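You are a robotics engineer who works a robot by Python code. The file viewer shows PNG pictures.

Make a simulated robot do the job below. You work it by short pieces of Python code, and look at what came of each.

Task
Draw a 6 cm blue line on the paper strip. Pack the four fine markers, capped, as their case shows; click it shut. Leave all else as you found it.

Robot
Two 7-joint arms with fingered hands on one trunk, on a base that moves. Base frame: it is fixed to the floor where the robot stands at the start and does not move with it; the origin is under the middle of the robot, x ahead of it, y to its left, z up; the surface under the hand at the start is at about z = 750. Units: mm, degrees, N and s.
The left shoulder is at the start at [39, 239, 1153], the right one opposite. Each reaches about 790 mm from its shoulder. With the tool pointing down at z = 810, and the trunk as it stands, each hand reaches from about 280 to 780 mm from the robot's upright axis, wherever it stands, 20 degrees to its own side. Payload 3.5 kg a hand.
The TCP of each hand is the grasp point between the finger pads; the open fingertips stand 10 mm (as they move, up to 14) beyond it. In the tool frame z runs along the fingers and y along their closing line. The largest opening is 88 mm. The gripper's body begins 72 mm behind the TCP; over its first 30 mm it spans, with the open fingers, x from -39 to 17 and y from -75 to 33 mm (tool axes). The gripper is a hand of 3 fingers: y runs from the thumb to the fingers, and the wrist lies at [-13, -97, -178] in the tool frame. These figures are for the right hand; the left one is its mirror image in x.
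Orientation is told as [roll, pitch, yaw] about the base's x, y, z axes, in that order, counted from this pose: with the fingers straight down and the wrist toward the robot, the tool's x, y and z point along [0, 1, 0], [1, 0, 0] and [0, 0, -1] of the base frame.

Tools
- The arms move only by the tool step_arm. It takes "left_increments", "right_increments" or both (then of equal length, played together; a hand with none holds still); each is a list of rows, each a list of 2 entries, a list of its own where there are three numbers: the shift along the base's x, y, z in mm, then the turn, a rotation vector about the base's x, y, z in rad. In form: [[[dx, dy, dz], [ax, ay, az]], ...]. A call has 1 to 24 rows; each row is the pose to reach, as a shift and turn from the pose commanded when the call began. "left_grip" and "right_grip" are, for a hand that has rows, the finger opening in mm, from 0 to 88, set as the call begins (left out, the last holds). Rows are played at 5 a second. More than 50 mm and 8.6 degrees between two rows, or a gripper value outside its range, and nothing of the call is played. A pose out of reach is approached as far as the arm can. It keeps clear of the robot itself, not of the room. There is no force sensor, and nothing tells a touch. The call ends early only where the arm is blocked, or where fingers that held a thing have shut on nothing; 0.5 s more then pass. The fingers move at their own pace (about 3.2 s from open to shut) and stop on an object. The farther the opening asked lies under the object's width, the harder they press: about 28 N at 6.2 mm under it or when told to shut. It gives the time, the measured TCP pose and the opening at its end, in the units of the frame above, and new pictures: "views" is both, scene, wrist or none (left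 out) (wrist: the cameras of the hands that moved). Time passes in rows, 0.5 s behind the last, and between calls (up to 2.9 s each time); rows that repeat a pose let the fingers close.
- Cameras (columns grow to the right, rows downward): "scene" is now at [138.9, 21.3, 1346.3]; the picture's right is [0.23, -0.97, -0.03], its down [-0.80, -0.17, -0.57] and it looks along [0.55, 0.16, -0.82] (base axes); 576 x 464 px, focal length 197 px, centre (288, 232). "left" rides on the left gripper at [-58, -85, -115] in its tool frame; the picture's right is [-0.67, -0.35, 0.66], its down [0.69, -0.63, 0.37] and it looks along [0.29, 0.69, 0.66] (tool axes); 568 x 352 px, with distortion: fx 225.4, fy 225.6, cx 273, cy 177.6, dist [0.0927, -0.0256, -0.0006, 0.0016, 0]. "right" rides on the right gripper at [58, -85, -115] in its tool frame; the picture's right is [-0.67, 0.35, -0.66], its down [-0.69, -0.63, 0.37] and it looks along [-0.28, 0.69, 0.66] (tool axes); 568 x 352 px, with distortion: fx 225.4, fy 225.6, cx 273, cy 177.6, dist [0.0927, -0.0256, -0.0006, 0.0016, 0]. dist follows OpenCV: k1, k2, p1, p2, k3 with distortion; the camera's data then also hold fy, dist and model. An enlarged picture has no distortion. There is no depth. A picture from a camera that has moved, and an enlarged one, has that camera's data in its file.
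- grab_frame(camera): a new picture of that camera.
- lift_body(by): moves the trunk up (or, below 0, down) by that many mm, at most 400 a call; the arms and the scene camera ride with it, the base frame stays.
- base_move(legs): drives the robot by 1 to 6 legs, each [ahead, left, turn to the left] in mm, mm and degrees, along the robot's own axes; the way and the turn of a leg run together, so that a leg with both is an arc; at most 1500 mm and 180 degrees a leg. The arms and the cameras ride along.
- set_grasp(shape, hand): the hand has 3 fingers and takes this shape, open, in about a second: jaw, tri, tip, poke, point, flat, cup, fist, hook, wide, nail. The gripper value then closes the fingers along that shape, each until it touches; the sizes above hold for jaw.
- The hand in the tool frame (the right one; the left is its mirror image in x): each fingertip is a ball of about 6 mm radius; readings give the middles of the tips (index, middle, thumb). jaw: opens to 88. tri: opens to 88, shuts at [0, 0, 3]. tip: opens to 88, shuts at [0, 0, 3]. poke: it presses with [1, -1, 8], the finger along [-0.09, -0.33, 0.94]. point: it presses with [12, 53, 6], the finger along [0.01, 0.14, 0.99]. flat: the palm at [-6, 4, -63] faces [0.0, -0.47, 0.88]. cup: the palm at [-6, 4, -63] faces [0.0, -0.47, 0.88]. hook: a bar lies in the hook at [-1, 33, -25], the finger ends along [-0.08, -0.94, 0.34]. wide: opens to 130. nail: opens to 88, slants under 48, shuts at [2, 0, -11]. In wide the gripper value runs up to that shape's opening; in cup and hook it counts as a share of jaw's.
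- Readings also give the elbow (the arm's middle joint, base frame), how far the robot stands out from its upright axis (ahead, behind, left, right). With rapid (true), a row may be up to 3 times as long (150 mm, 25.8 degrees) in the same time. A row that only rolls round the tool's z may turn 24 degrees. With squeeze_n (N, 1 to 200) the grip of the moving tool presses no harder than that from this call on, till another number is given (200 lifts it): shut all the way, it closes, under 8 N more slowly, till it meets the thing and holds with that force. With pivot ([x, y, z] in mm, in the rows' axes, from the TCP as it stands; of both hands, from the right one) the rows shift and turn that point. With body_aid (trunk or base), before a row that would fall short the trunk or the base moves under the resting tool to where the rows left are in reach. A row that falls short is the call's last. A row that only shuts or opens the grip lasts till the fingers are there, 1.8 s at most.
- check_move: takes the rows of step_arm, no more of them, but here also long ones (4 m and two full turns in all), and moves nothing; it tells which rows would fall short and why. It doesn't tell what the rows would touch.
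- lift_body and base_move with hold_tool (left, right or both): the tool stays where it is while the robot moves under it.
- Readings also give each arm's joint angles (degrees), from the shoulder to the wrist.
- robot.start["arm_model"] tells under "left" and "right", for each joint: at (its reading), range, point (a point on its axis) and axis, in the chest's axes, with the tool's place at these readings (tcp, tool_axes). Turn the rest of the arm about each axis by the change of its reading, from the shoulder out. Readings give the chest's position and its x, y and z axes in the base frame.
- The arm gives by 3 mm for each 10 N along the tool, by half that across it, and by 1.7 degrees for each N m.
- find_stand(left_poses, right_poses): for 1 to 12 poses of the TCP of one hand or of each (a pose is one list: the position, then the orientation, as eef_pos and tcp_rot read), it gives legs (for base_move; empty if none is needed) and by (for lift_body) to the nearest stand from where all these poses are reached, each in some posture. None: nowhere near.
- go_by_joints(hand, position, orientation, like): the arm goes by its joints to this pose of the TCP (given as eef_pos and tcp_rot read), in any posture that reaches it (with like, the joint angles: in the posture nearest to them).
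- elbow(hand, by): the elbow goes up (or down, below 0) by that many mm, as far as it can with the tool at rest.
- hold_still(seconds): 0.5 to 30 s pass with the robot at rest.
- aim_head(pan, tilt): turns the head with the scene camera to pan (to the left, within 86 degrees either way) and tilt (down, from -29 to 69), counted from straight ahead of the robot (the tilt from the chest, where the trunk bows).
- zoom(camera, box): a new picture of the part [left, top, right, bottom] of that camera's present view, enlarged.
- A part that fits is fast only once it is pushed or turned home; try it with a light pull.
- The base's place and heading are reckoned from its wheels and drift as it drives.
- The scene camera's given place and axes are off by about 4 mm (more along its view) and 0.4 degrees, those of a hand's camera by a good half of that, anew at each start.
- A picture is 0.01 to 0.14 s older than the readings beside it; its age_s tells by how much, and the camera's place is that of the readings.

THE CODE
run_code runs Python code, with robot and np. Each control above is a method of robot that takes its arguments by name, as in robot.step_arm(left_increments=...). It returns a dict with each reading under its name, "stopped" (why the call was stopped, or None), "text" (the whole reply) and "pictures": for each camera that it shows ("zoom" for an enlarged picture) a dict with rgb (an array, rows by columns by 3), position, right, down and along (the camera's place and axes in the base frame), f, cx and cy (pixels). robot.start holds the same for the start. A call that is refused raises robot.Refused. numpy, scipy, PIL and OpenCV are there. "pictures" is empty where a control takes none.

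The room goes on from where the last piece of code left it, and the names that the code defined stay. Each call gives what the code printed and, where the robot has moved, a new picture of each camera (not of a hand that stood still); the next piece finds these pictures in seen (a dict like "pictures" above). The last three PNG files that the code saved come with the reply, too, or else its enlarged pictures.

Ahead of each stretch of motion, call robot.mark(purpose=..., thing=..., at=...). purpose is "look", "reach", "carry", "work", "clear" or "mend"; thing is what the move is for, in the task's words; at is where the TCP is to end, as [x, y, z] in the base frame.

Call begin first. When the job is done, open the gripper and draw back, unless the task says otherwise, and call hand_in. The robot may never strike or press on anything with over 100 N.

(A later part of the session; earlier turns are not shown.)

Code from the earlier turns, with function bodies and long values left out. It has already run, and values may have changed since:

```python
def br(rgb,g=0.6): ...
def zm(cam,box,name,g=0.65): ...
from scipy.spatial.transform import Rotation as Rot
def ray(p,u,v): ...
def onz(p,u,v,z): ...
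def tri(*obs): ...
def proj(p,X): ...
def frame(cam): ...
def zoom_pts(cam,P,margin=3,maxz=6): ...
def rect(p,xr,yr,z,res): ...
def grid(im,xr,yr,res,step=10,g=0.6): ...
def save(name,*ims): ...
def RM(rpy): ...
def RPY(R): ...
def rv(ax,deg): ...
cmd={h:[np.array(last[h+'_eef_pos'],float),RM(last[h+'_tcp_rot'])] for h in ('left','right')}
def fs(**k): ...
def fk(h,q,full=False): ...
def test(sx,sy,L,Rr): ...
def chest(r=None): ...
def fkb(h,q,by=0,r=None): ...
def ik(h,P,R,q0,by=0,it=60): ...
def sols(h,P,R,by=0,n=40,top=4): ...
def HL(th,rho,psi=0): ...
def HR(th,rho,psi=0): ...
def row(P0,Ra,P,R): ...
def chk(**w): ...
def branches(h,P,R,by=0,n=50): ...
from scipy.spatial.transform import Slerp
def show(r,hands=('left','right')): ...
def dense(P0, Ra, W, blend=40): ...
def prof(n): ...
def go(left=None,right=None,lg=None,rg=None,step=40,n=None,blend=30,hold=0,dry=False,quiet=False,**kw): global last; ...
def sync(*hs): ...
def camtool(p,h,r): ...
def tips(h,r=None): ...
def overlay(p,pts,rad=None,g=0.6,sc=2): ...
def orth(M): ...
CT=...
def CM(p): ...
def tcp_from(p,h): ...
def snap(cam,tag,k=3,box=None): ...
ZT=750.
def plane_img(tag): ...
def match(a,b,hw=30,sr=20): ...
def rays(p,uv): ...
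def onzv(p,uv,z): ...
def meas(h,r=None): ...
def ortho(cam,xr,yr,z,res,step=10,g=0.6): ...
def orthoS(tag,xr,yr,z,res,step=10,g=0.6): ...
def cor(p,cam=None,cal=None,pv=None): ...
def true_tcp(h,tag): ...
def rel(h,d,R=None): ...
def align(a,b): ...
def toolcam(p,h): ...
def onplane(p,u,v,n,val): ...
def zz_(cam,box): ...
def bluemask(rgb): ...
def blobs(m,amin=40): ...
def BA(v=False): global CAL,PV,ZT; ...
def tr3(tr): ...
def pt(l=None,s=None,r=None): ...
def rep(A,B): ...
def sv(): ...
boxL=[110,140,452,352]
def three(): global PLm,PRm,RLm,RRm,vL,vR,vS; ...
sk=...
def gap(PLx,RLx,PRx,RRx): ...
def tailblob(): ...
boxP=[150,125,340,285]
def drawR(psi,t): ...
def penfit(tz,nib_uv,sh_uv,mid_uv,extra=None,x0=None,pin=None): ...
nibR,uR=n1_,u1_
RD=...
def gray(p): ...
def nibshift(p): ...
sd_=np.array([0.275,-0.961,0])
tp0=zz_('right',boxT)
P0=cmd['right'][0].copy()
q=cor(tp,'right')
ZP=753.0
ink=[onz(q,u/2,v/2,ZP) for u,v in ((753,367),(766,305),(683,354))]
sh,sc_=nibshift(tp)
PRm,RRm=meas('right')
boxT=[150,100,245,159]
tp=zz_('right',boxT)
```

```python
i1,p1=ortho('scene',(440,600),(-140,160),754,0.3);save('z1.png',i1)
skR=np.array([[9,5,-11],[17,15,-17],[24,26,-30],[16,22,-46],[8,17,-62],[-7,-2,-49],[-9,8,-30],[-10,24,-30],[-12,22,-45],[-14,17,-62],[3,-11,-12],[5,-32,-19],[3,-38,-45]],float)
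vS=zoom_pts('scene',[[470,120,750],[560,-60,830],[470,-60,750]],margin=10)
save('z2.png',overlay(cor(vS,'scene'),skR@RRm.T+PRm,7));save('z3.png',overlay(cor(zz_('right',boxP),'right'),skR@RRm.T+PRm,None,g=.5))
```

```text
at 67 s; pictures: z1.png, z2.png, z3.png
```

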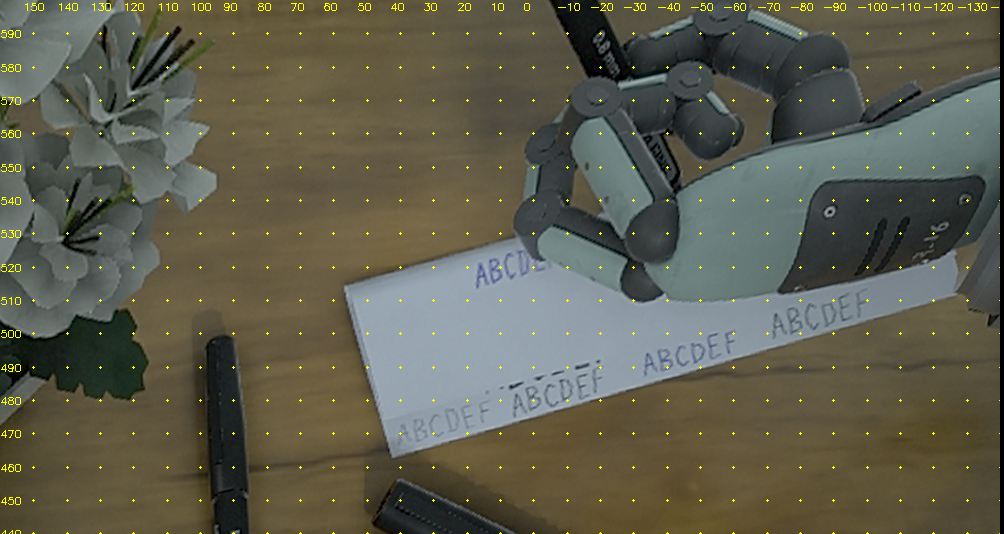

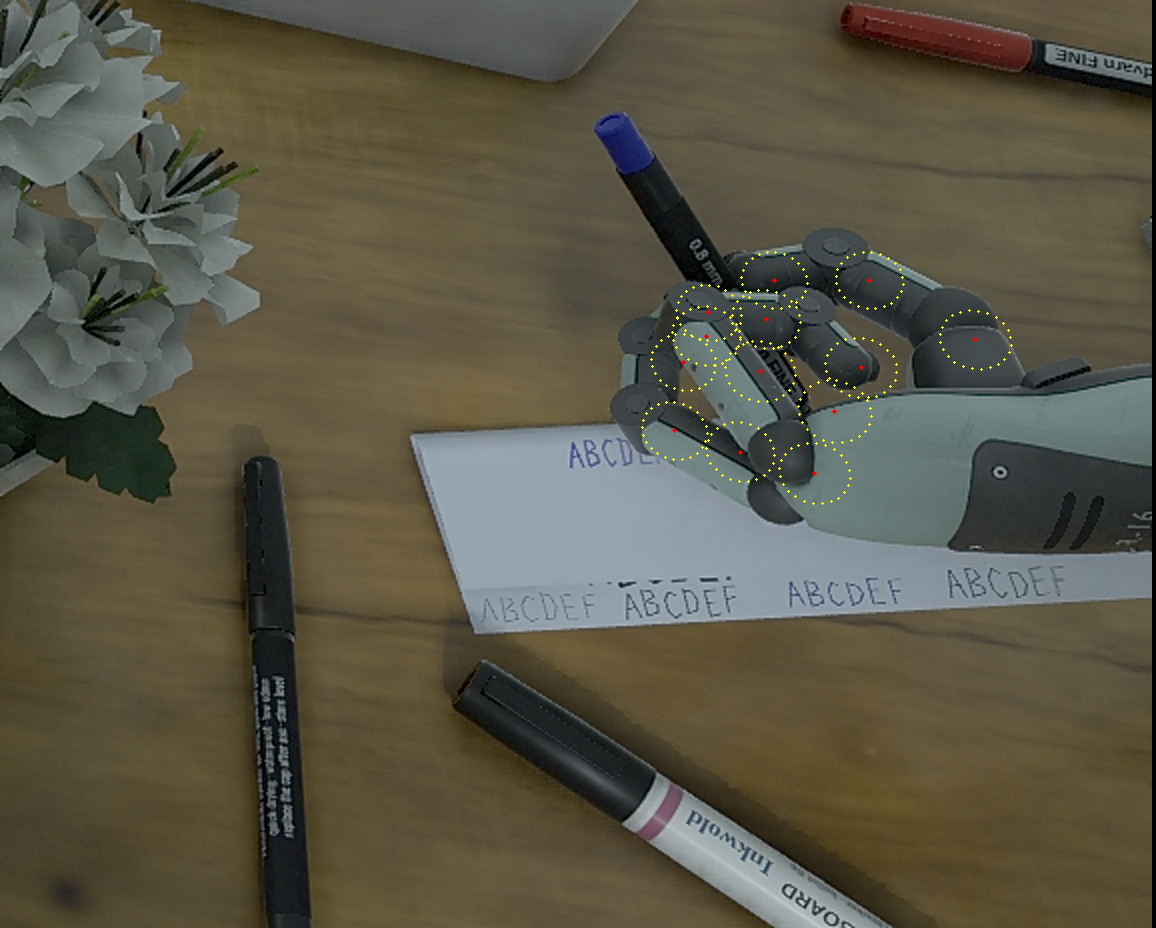

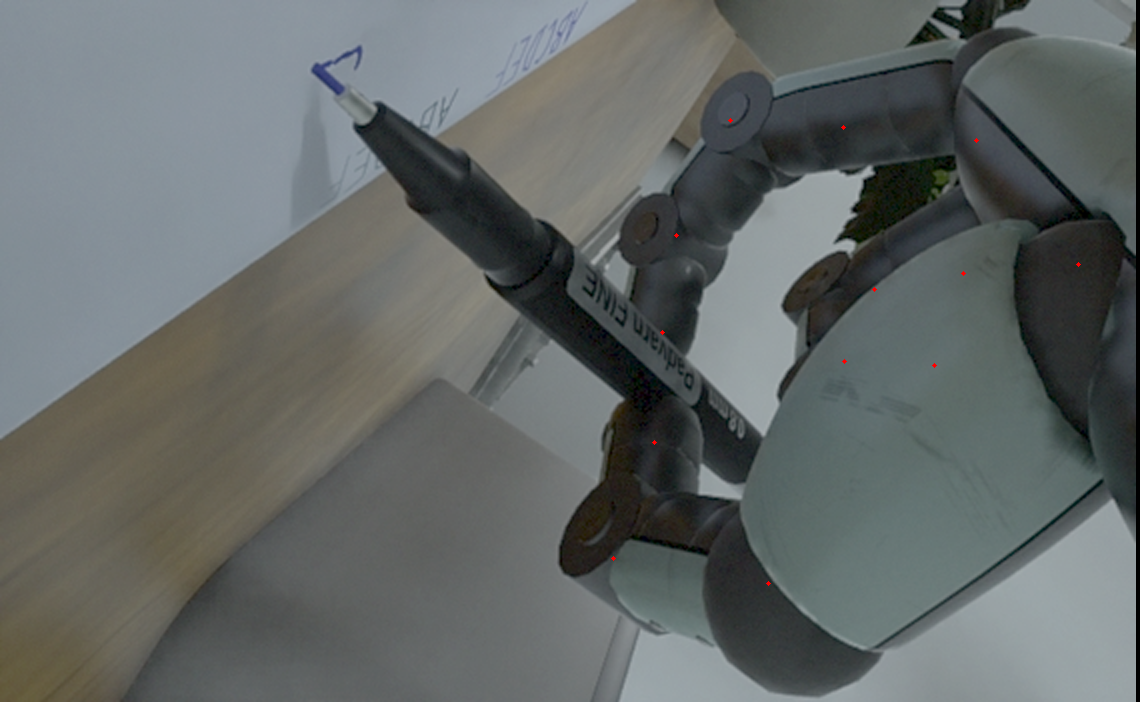

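```python
sync('left')
RH=RM([0,0,-12]); PH=np.array([502,47,750.])
Rm=Slerp([0,1],Rot.from_matrix([cmd['left'][1],RH]))(0.6).as_matrix()
WL=[(np.array([420,180,965.]),Rm),(np.array([480,62,885.]),RH),(PH+[0,3,30],RH)]
Pp,Rp,_=dense(*cmd['left'],WL,40)
skR[1]=[16,19,-15];skR[2]=[22,33,-29];b_=skR@RRm.T+PRm
for i in list(range(0,400,40))+[399]: print(Pp[i],'cam',Pp[i]+Rp[i]@CT['left'][0],'gap',np.linalg.norm((sk@Rp[i].T+Pp[i])[:,None]-b_[None],axis=2).min()-14)
print(np.linalg.norm((sk@RH.T+PH)[:,None]-b_[None],axis=2).min()-14)
r=chk(left=WL+[(PH,RH)])
if 'every row' in r['text']:
    robot.mark(purpose='reach',thing='paper strip (hold it down)',at=[float(v) for v in PH])
    go(left=WL,step=38,blend=40)
    snap('left','L9',3);match('L9','S1');BA()
    vL=zz_('left',boxL);save('z1.png',overlay(vL,[[0,0,0]]))
    vS=zoom_pts('scene',[[470,120,750],[560,-60,830],[470,-60,750]],margin=10);save('z2.png',overlay(vS,[[0,0,0]]))
    save('z3.png',overlay(zz_('right',[120,70,340,206]),[[0,0,0]]))
```

```text
[442.51 303.31 944.4 ] cam [365.3 436.2 927.4] gap 327.22005990001037
[438.04 278.81 948.49] cam [339.09 397.6  945.34] gap 308.0932017410394
[433.57 254.32 952.58] cam [317.29 355.47 965.28] gap 289.9506554693575
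[429.1  229.83 956.68] cam [300.62 310.52 986.57] gap 272.22837444809437
[424.63 205.33 960.77] cam [ 289.58  263.62 1008.49] gap 255.89085405889932
[423.06 179.45 961.22] cam [ 287.36  214.31 1026.66] gap 236.72038908540267
[437.26 146.05 941.98] cam [ 306.84  157.43 1024.27] gap 195.1517349200978
[455.14 110.89 918.15] cam [ 335.71   99.73 1015.74] gap 148.73383051549652
[472.95  76.19 893.61] cam [ 369.47   44.69 1004.11] gap 102.83300052241125
[488.46  57.38 844.61] cam [392.93  18.19 959.71] gap 53.58372203266002
[502.  50. 780.] cam [406.46  10.81 895.1 ] gap 19.086594894608425
14.282419153830272
every row is in reach
left fingertips at the last pose, as now bent (base frame): [[508.0, 45.0, 761.0], [502.0, 57.0, 801.0], [490.0, 49.0, 762.0]]
left err [1.38 1.6  1.31] [ 0.28 -0.13  0.02]
t 71.8 stopped: None chest [72.5, 238.8, 1153.1]
left [504.3, 51.4, 781.6] [0.3, 0.0, -12.0] w 4.0 [[-2.7, 5.5, -10.0], [7.9, -2.3, -49.9], [-2.0, -12.0, -10.8]] q [68.6, -6.0, -73.8, 67.9, 46.4, -91.8, 105.7] elb [359.8, 367.8, 995.9]
["left joints allow a turn about the tool's z of: [100.0, -20.0]"]
L9 S1 32
{'left': array([ 1.39, -1.59, -1.29, -0.08,  0.07,  0.17]), 'right': array([ 0.04,  0.62, -0.28, -0.04, -0.  ,  0.  ]), 'scene': array([ 0.56, -0.66,  8.93, -0.04,  0.14,  0.19])} 749.2377225941399
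at 72 s; pictures: scene, left, z1.png, z2.png, z3.png
```

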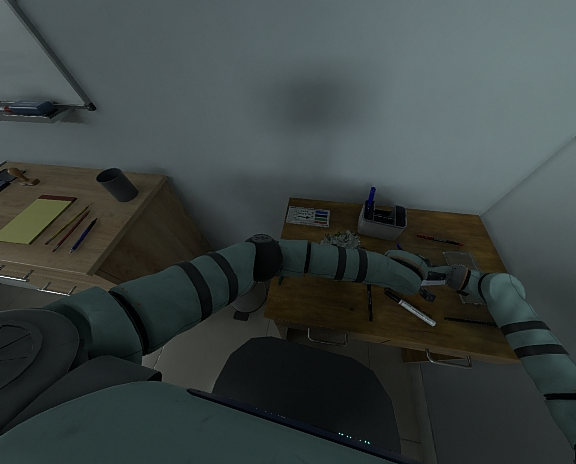

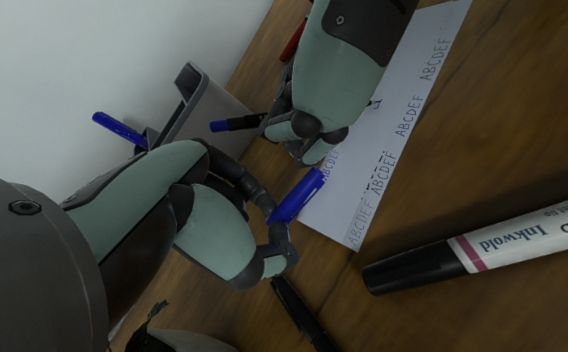

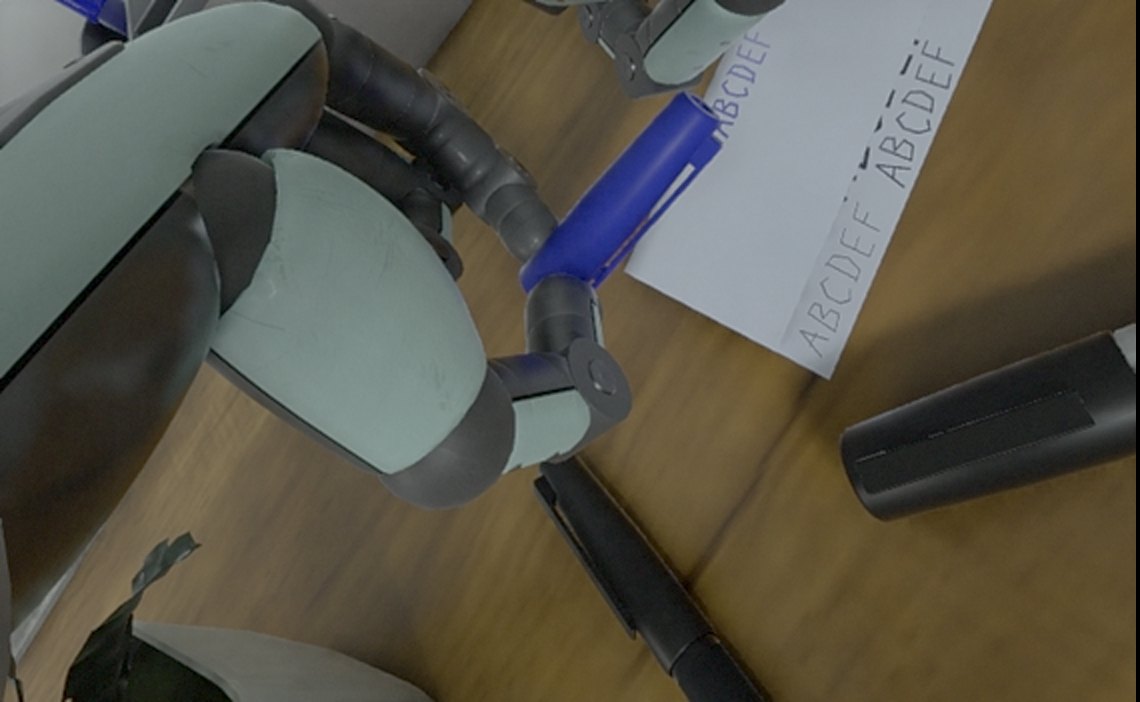

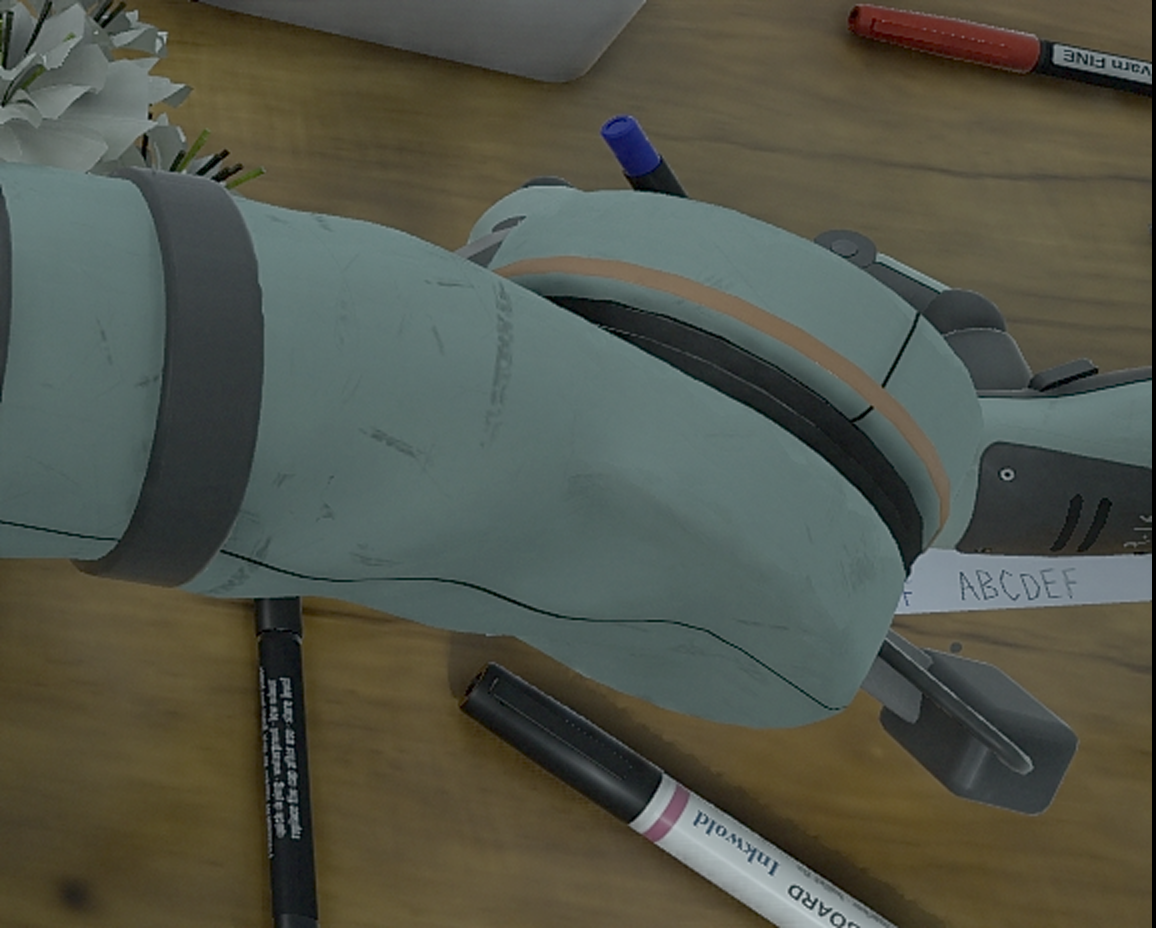

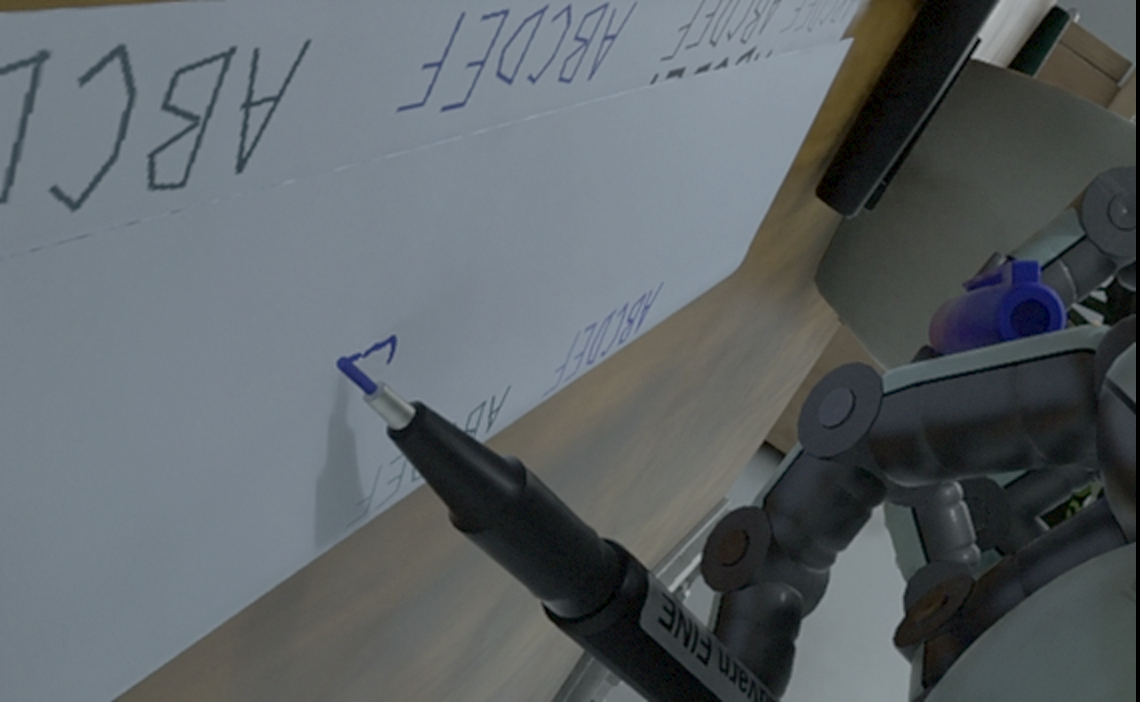

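```python
P,R=true_tcp('left','L9');q=cor(vL,'left');print(P,ZT)
c1=onz(q,626/2,270/2,ZT+2);c2=onz(q,829/2,378/2,ZT+.3);wb=onz(q,860/2,465/2,ZT+15);print(c1,c2,wb)
ed=(c1-c2)/np.linalg.norm(c1-c2);Cn=c2+37*ed+7*sd_
tgt=Cn-R@[-2.5,-3,0];tgt[2]=ZT+4-4.6;print(tgt,'thumb IP',tgt+R@[-2,-32,-19])
cmd['left']=[P.copy(),R.copy()]
vL0=vL
go(left=[(np.r_[P[:2],775.],R),(tgt+[0,0,6],R),(tgt+[0,0,0.5],R)],step=9,blend=3)
snap('left','L10',3);match('L10','L9');match('L10','S1');BA()
P,R=true_tcp('left','L10');print(P,P[2]-ZT)
vL=zz_('left',boxL);save('z1.png',overlay(vL,[[0,0,0]]))
n=zoom_pts('right',[P+R@[-2,-3,-8]],margin=10);save('z2.png',overlay(n,[[0,0,0]]))
```

```text
[503.08  52.17 780.55] 749.2377225941399
[515.87  51.27 751.24] [465.28  36.94 749.54] [447.34  40.89 764.24]
[506.24  42.12 748.64] thumb IP [474.5   46.66 767.64]
left err [-1.22  0.4   1.31] [-0.12  0.   -0.04]
t 73.7 stopped: None chest [72.6, 238.6, 1153.0]
left [506.0, 42.6, 750.8] [0.2, 0.0, -12.0] w 4.0 [[-2.7, 5.5, -10.0], [7.9, -2.3, -49.9], [-2.0, -12.0, -10.8]] q [74.5, -8.9, -84.8, 58.8, 50.2, -80.7, 108.9] elb [364.3, 348.1, 1014.4]
["left joints allow a turn about the tool's z of: [50.0, -10.0]"]
L10 L9 18
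L10 S1 11
{'left': array([ 1.42, -1.61, -1.27, -0.1 ,  0.06,  0.17]), 'right': array([ 0.03,  0.6 , -0.25, -0.03, -0.  ,  0.  ]), 'scene': array([ 0.24, -0.29,  9.23, -0.01,  0.17,  0.17])} 749.3969096694902
[505.    42.37 750.11] 0.7106584437414085
at 74 s; pictures: scene, left, z1.png, z2.png
```

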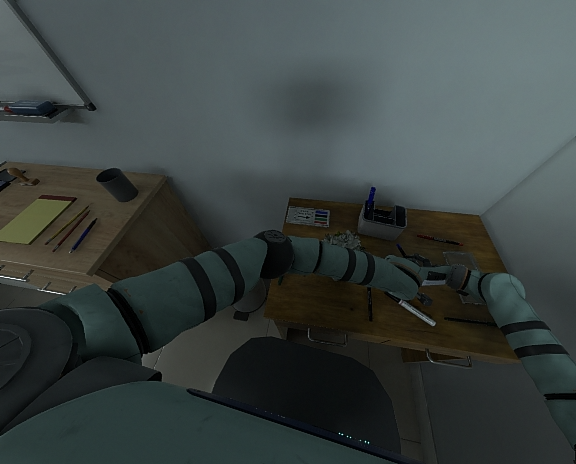

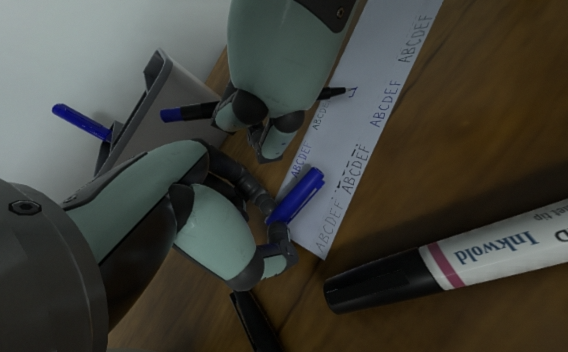

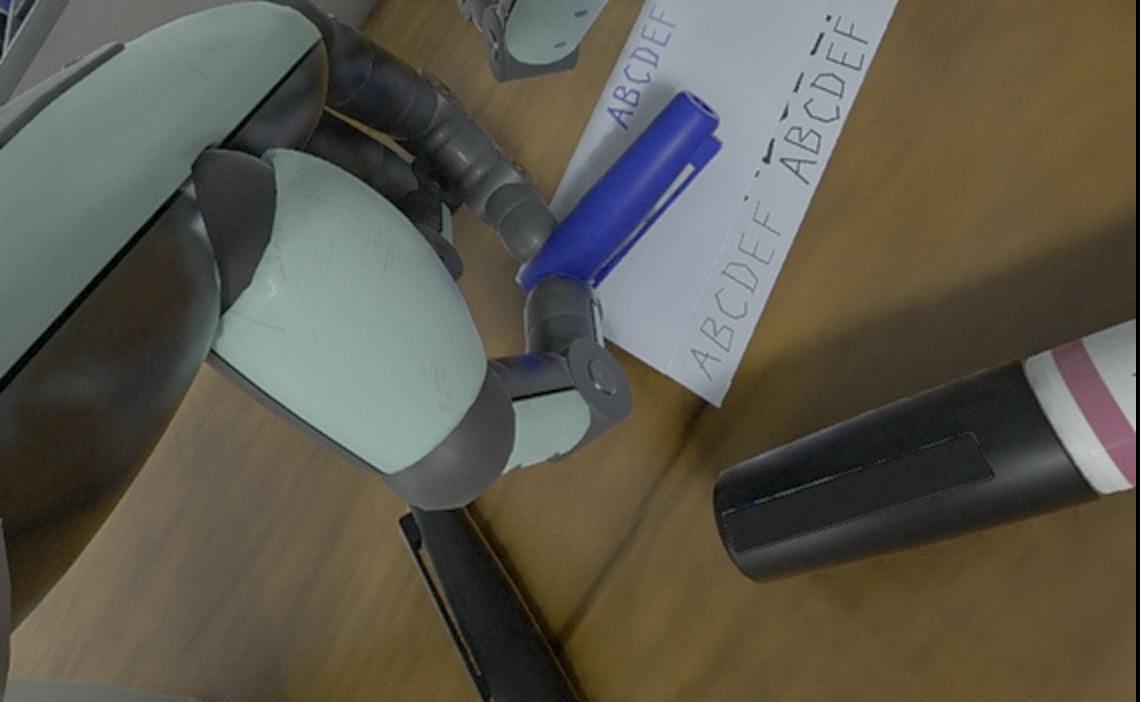

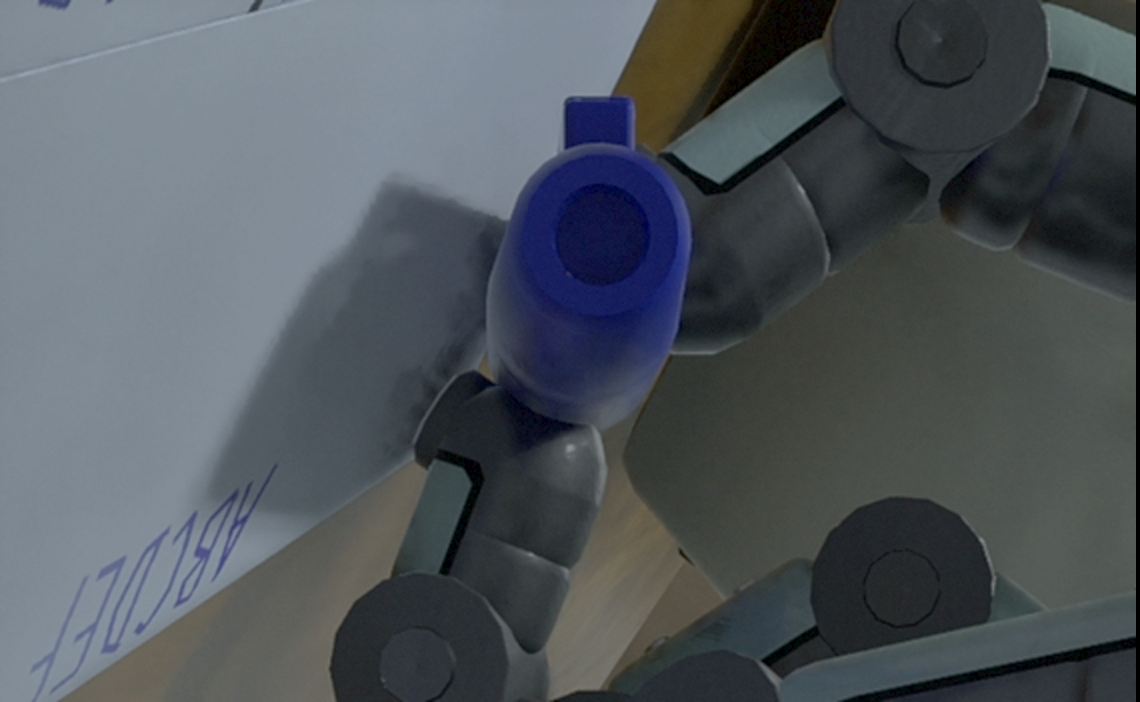

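```python
boxH=None
pfull=frame('right');c_=proj(pfull,P+R@[-2,-3,-8])[0];boxH=[int(c_[0]-47),int(c_[1]-29),int(c_[0]+48),int(c_[1]+30)]
h0=zz_('right',boxH);vL0=vL
robot.mark(purpose='work',thing='hold the paper strip and draw the blue line',at=[float(v) for v in cmd['right'][0]+52*sd_])
go(left=rel('left',[0,0,-3]),n=1)
h1=zz_('right',boxH);vL=zz_('left',boxL)
snap('left','L11',3);match('L11','L10');match('L11','L9');BA();print(true_tcp('left','L11')[0]-true_tcp('left','L10')[0])
save('z1.png',br(h0['rgb']),br(h1['rgb']));save('z2.png',br(vL0['rgb']),br(vL['rgb']))
boxI=[315,50,429,121];save('z3.png',overlay(zz_('left',boxI),[[0,0,0]]))
```

```text
left err [-0.27 -0.47  1.93] [-0.12  0.11 -0.14]
t 74.3 stopped: None chest [72.4, 238.7, 1153.1]
left [507.0, 42.7, 748.1] [0.2, 0.1, -12.0] w 4.1 [[-2.7, 5.5, -10.0], [7.9, -2.3, -49.9], [-2.0, -12.0, -10.8]] q [74.3, -9.3, -85.0, 57.8, 49.9, -80.0, 108.5] elb [359.7, 343.0, 1015.0]
["left joints allow a turn about the tool's z of: [50.0, -10.0]"]
L11 L10 30
L11 L9 18
{'left': array([ 1.38, -1.64, -0.63, -0.15,  0.04,  0.12]), 'right': array([ 0.01,  0.61, -0.1 , -0.03, -0.01,  0.01]), 'scene': array([ 0.49, -0.25, 10.07, -0.02,  0.13,  0.12])} 749.2593389334639
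[ 0.6  -0.43 -3.09]
at 75 s; pictures: scene, left, z1.png, z2.png, z3.png
```

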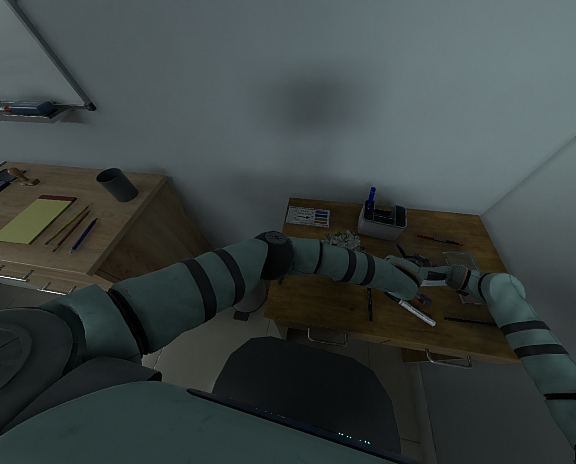

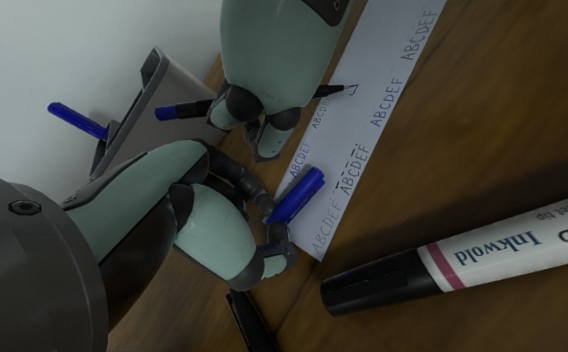

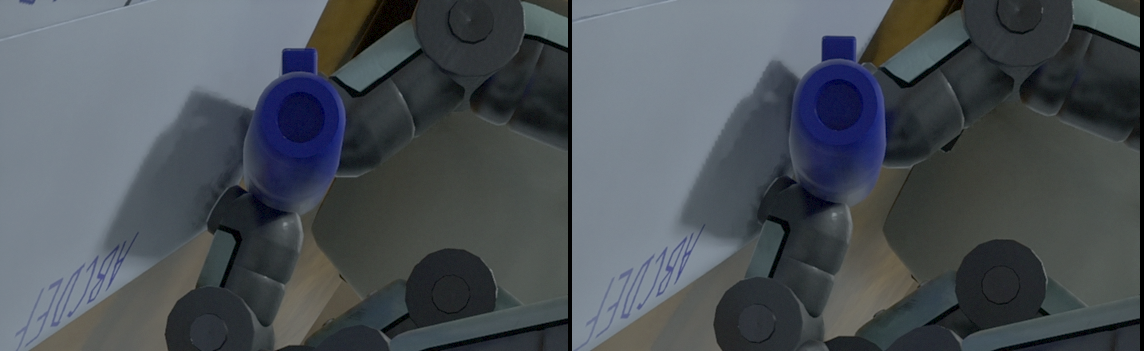

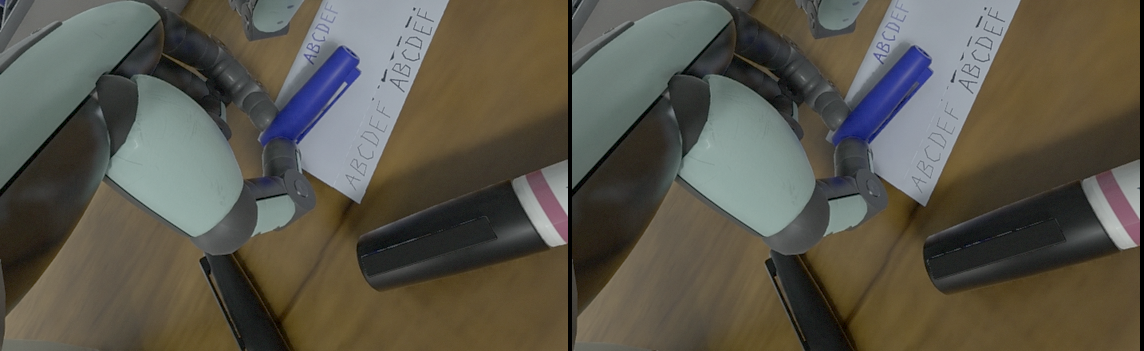

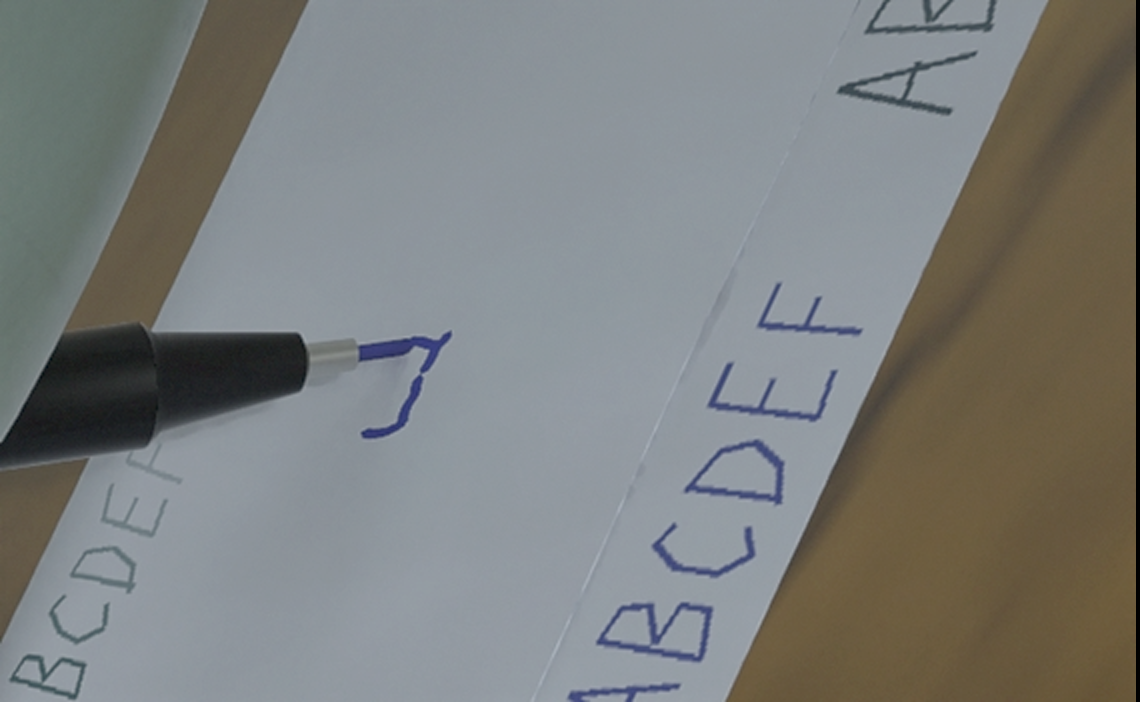

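```python
tp0=zz_('right',boxT)
P0=cmd['right'][0].copy();PL0=cmd['left'][0].copy()
k=dict(left_increments=[[[0,0,-1.3],[0,0,0]]]*6,right_increments=[row(P0,RD,P0+s*sd_+[0,0,z],RD) for s,z in ((0,-0.3),(2,-0.6),(7,-0.7),(13,-0.8),(18,-0.9),(21,-1.0))])
last=robot.step_arm(**k);cmd['left'][0]=PL0+[0,0,-1.3];cmd['right'][0]=P0+21*sd_+[0,0,-1.0];show(last)
tp=zz_('right',boxT);PRm,RRm=meas('right');print(PRm+RRm@nibR)
boxI=[300,25,450,118];vI=zz_('left',boxI)
save('z1.png',br(tp0['rgb']),br(tp['rgb']));save('z2.png',overlay(vI,[[0,0,0]]));save('z3.png',br(zz_('left',boxL)['rgb']),br(zz_('right',boxP)['rgb']))
```

```text
t 77.1 stopped: None chest [72.2, 238.6, 1152.9]
left [505.4, 43.2, 745.6] [0.2, 0.0, -12.0] w 5.1 [[-2.7, 5.5, -10.0], [7.9, -2.3, -49.9], [-2.6, -12.1, -12.0]] q [74.1, -9.3, -85.1, 57.8, 49.7, -79.9, 108.5] elb [360.2, 344.7, 1011.6]
right [567.5, -21.9, 795.9] [-71.4, 4.2, 119.5] w 3.0 [[9.0, 5.2, -10.9], [-6.6, -1.9, -48.7], [2.7, -10.7, -11.8]] q [14.5, 42.8, -10.3, 82.4, 136.4, -70.0, -150.2] elb [180.7, -195.6, 922.8]
["left joints allow a turn about the tool's z of: [50.0, -10.0]", "right joints allow a turn about the tool's z of: [170.0, -110.0]"]
[533.88 -80.79 744.75]
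at 77 s; pictures: scene, right, z1.png, z2.png, z3.png
```

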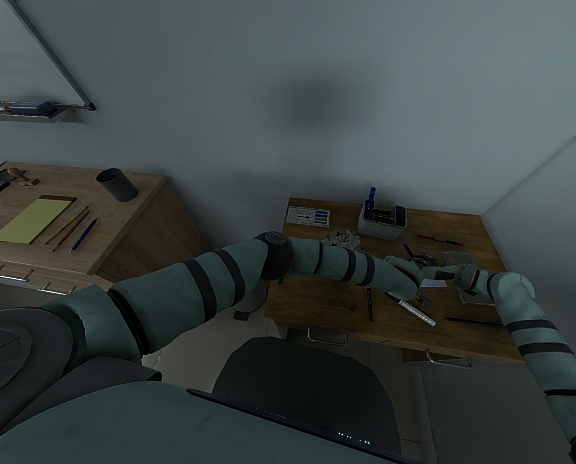

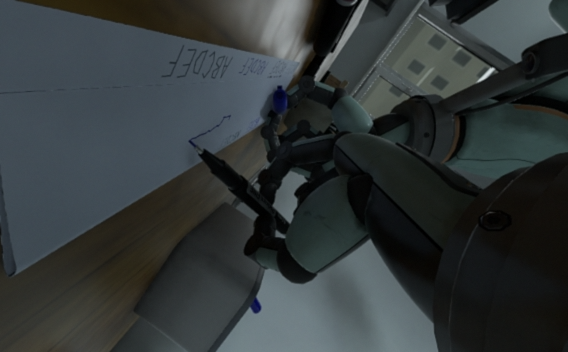

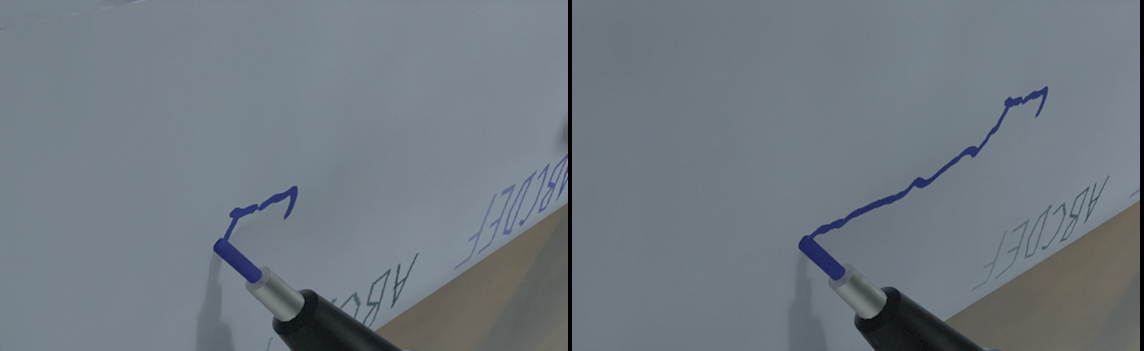

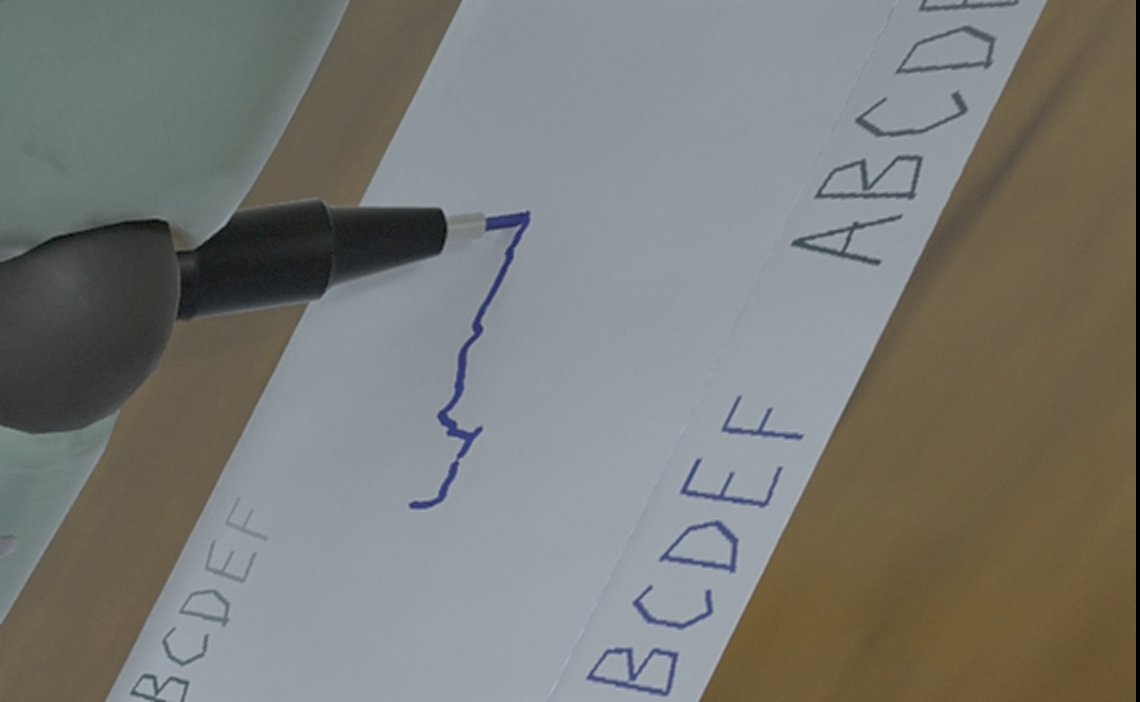

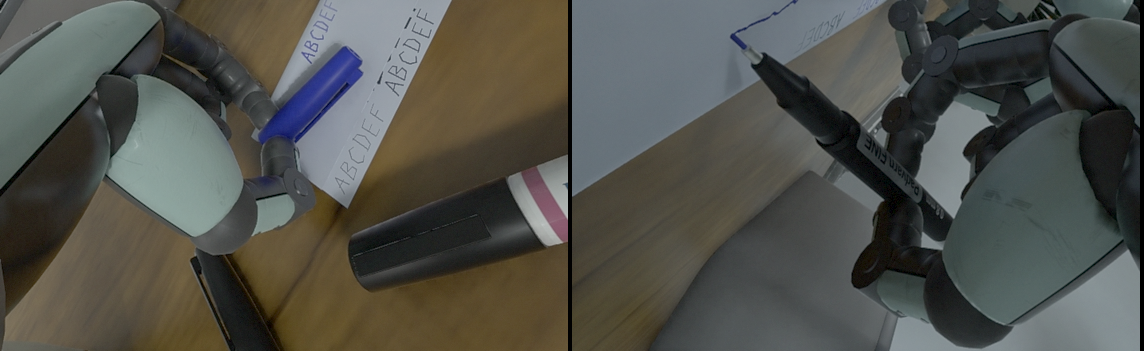

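```python
q=cor(vI,'left');ZP=ZT+3.3
a0=onz(q,412/2,505/2,ZP);a1=onz(q,440/2,502/2,ZP);a2=onz(q,526/2,216/2,ZP)
print(a0,a1,a2,np.linalg.norm(a2-a0),np.linalg.norm(a2-a1))
qr=cor(tp,'right');b0=onz(qr,1037-572,116,ZP);b1_=onz(qr,1046-572,89,ZP);b2_=onz(qr,804-572,241,ZP);print(b0,b1_,b2_,np.linalg.norm(b2_-b0),np.linalg.norm(b2_-b1_))
print(tri((q,412/2,505/2),(qr,1037-572,116)),tri((q,526/2,216/2),(qr,804-572,241)))
rem=60.3-np.linalg.norm(a2-a0);print('remaining',rem)
go(right=rel('right',rem*np.array([0.25,-0.968,0])+[0,0,-0.7]),n=6)
PRm,RRm=meas('right')
boxI=[300,15,450,108];vI=zz_('left',boxI);tp=zz_('right',[160,85,270,153])
save('z1.png',br(tp['rgb']),br(zz_('right',boxP)['rgb']));save('z2.png',overlay(vI,[[0,0,0]]))
save('z3.png',grid(rect(cor(vI,'left'),(495,560),(-135,-40),ZP,0.125),(495,560),(-135,-40),0.125))
```

```text
[515.3  -49.57 752.56] [512.96 -50.42 752.56] [524.52 -75.52 752.56] 27.535697220109494 27.63330250043292
[517.31 -61.55 752.56] [515.04 -62.98 752.56] [525.97 -87.8  752.56] 27.641032429382054 27.121866849768377
(array([519.05, -51.2 , 749.23]), [0.3, 0.3]) (array([529.28, -78.5 , 748.54]), [0.3, 0.3])
remaining 32.7643027798905
right err [-0.25  1.13 -0.42] [-0.02 -0.33  0.09]
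t 79.1 stopped: None chest [72.3, 238.6, 1152.8]
right [574.3, -52.8, 794.1] [-71.5, 4.2, 119.5] w 3.0 [[9.0, 5.2, -10.9], [-6.6, -1.9, -48.7], [2.7, -10.7, -11.8]] q [16.2, 41.7, -5.9, 75.8, 138.5, -78.1, -149.8] elb [191.1, -191.4, 925.8]
["right joints allow a turn about the tool's z of: [180.0, -130.0]"]
at 79 s; pictures: scene, right, z1.png, z2.png, z3.png
```

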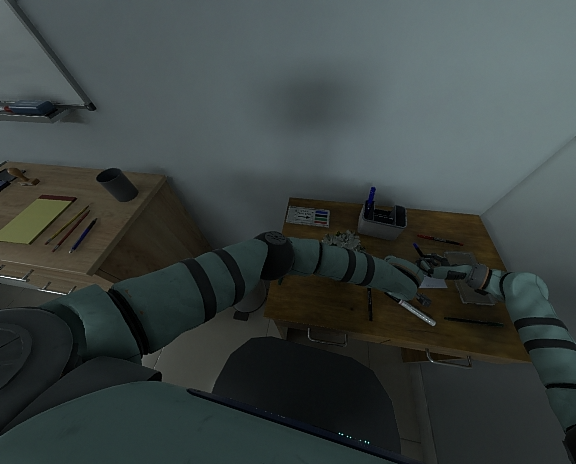

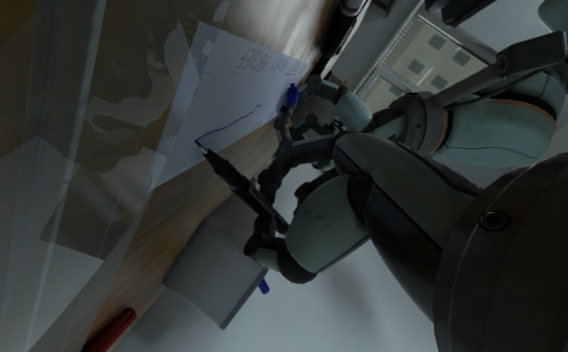

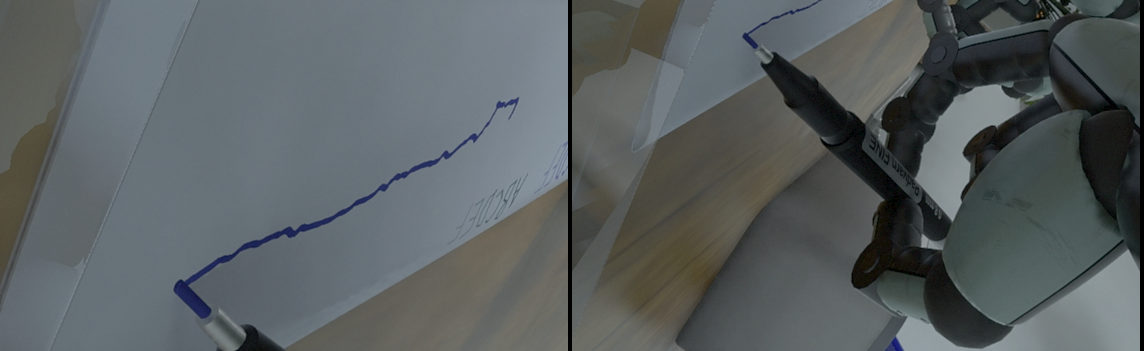

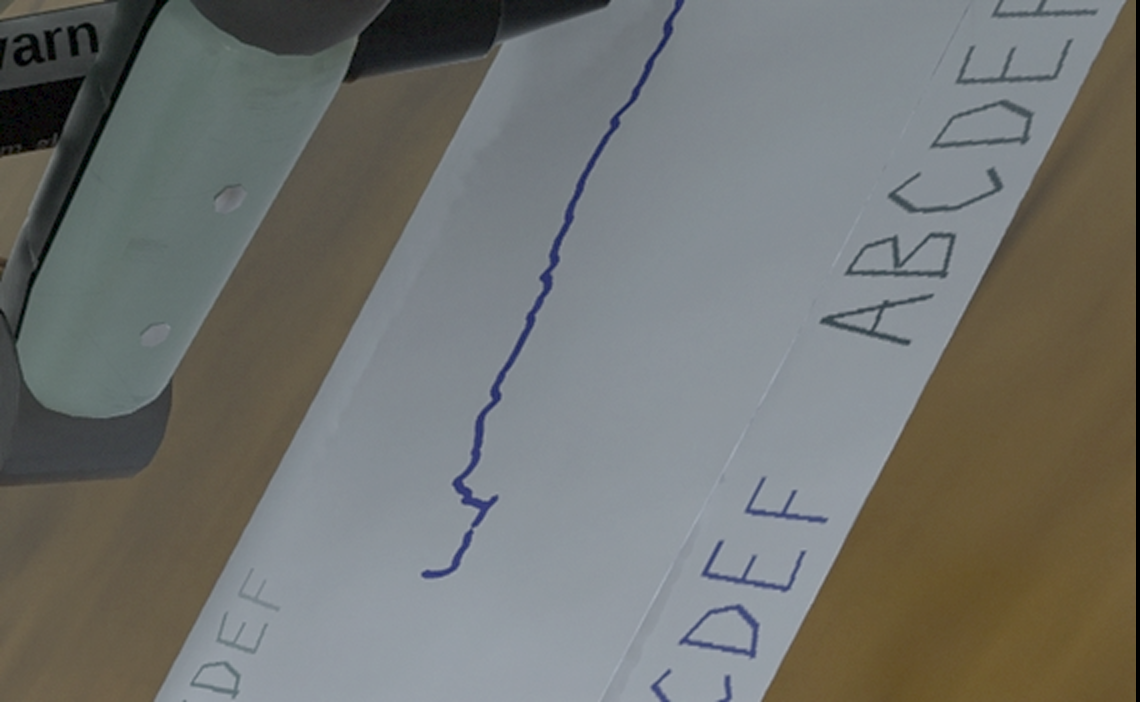

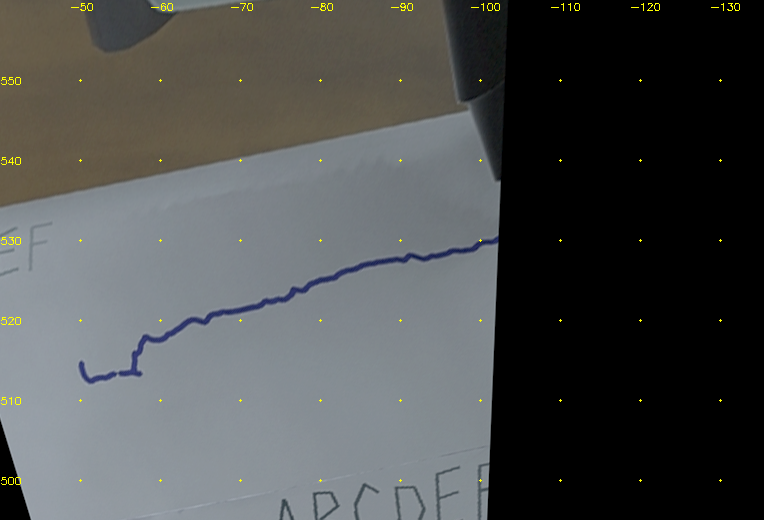

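```python
robot.mark(purpose='clear',thing='paper strip',at=[float(v) for v in cmd['right'][0]+[0,0,45]])
P0=cmd['right'][0].copy();PL0=cmd['left'][0].copy()
rr=[[-1.2,-1.9,4],[-1.5,-2.3,14],[-1.5,-2.3,27],[-1.5,-2.3,39],[-1.5,-2.3,45]]
ll=[[0,0,0],[0,0,1],[0,0,8],[-2,3,19],[-4,6,25]]
last=robot.step_arm(left_increments=[[a,[0,0,0]] for a in ll],right_increments=[[a,[0,0,0]] for a in rr]);show(last)
cmd['right'][0]=P0+rr[-1];cmd['left'][0]=PL0+ll[-1]
PLm,RLm=meas('left');PRm,RRm=meas('right')
vR=zz_('right',boxP);vL=zoom_pts('left',[PRm+RRm@nibR,PRm+RRm@(nibR-128*uR)],margin=25);vS=zoom_pts('scene',[PRm+RRm@nibR,PRm+RRm@(nibR-128*uR),[640,-240,750]],margin=15)
sv()
```

```text
t 80.6 stopped: None chest [72.8, 238.6, 1153.0]
left [502.8, 47.9, 769.4] [0.2, 0.0, -12.0] w 4.4 [[-2.7, 5.5, -10.0], [7.9, -2.3, -49.9], [-2.6, -12.1, -12.0]] q [78.1, -5.8, -86.7, 65.1, 54.9, -83.7, 113.0] elb [374.4, 358.1, 1031.0]
right [572.7, -54.0, 837.5] [-71.4, 4.2, 119.5] w 3.0 [[9.0, 5.2, -10.9], [-6.6, -1.9, -48.7], [2.7, -10.7, -11.8]] q [14.7, 46.1, -4.5, 84.1, 138.8, -76.1, -143.3] elb [185.6, -212.2, 942.6]
["left joints allow a turn about the tool's z of: [50.0, -20.0]", "right joints allow a turn about the tool's z of: [360.0, -330.0]"]
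at 81 s; pictures: scene, right, left, z1.png, z2.png, z3.png
```

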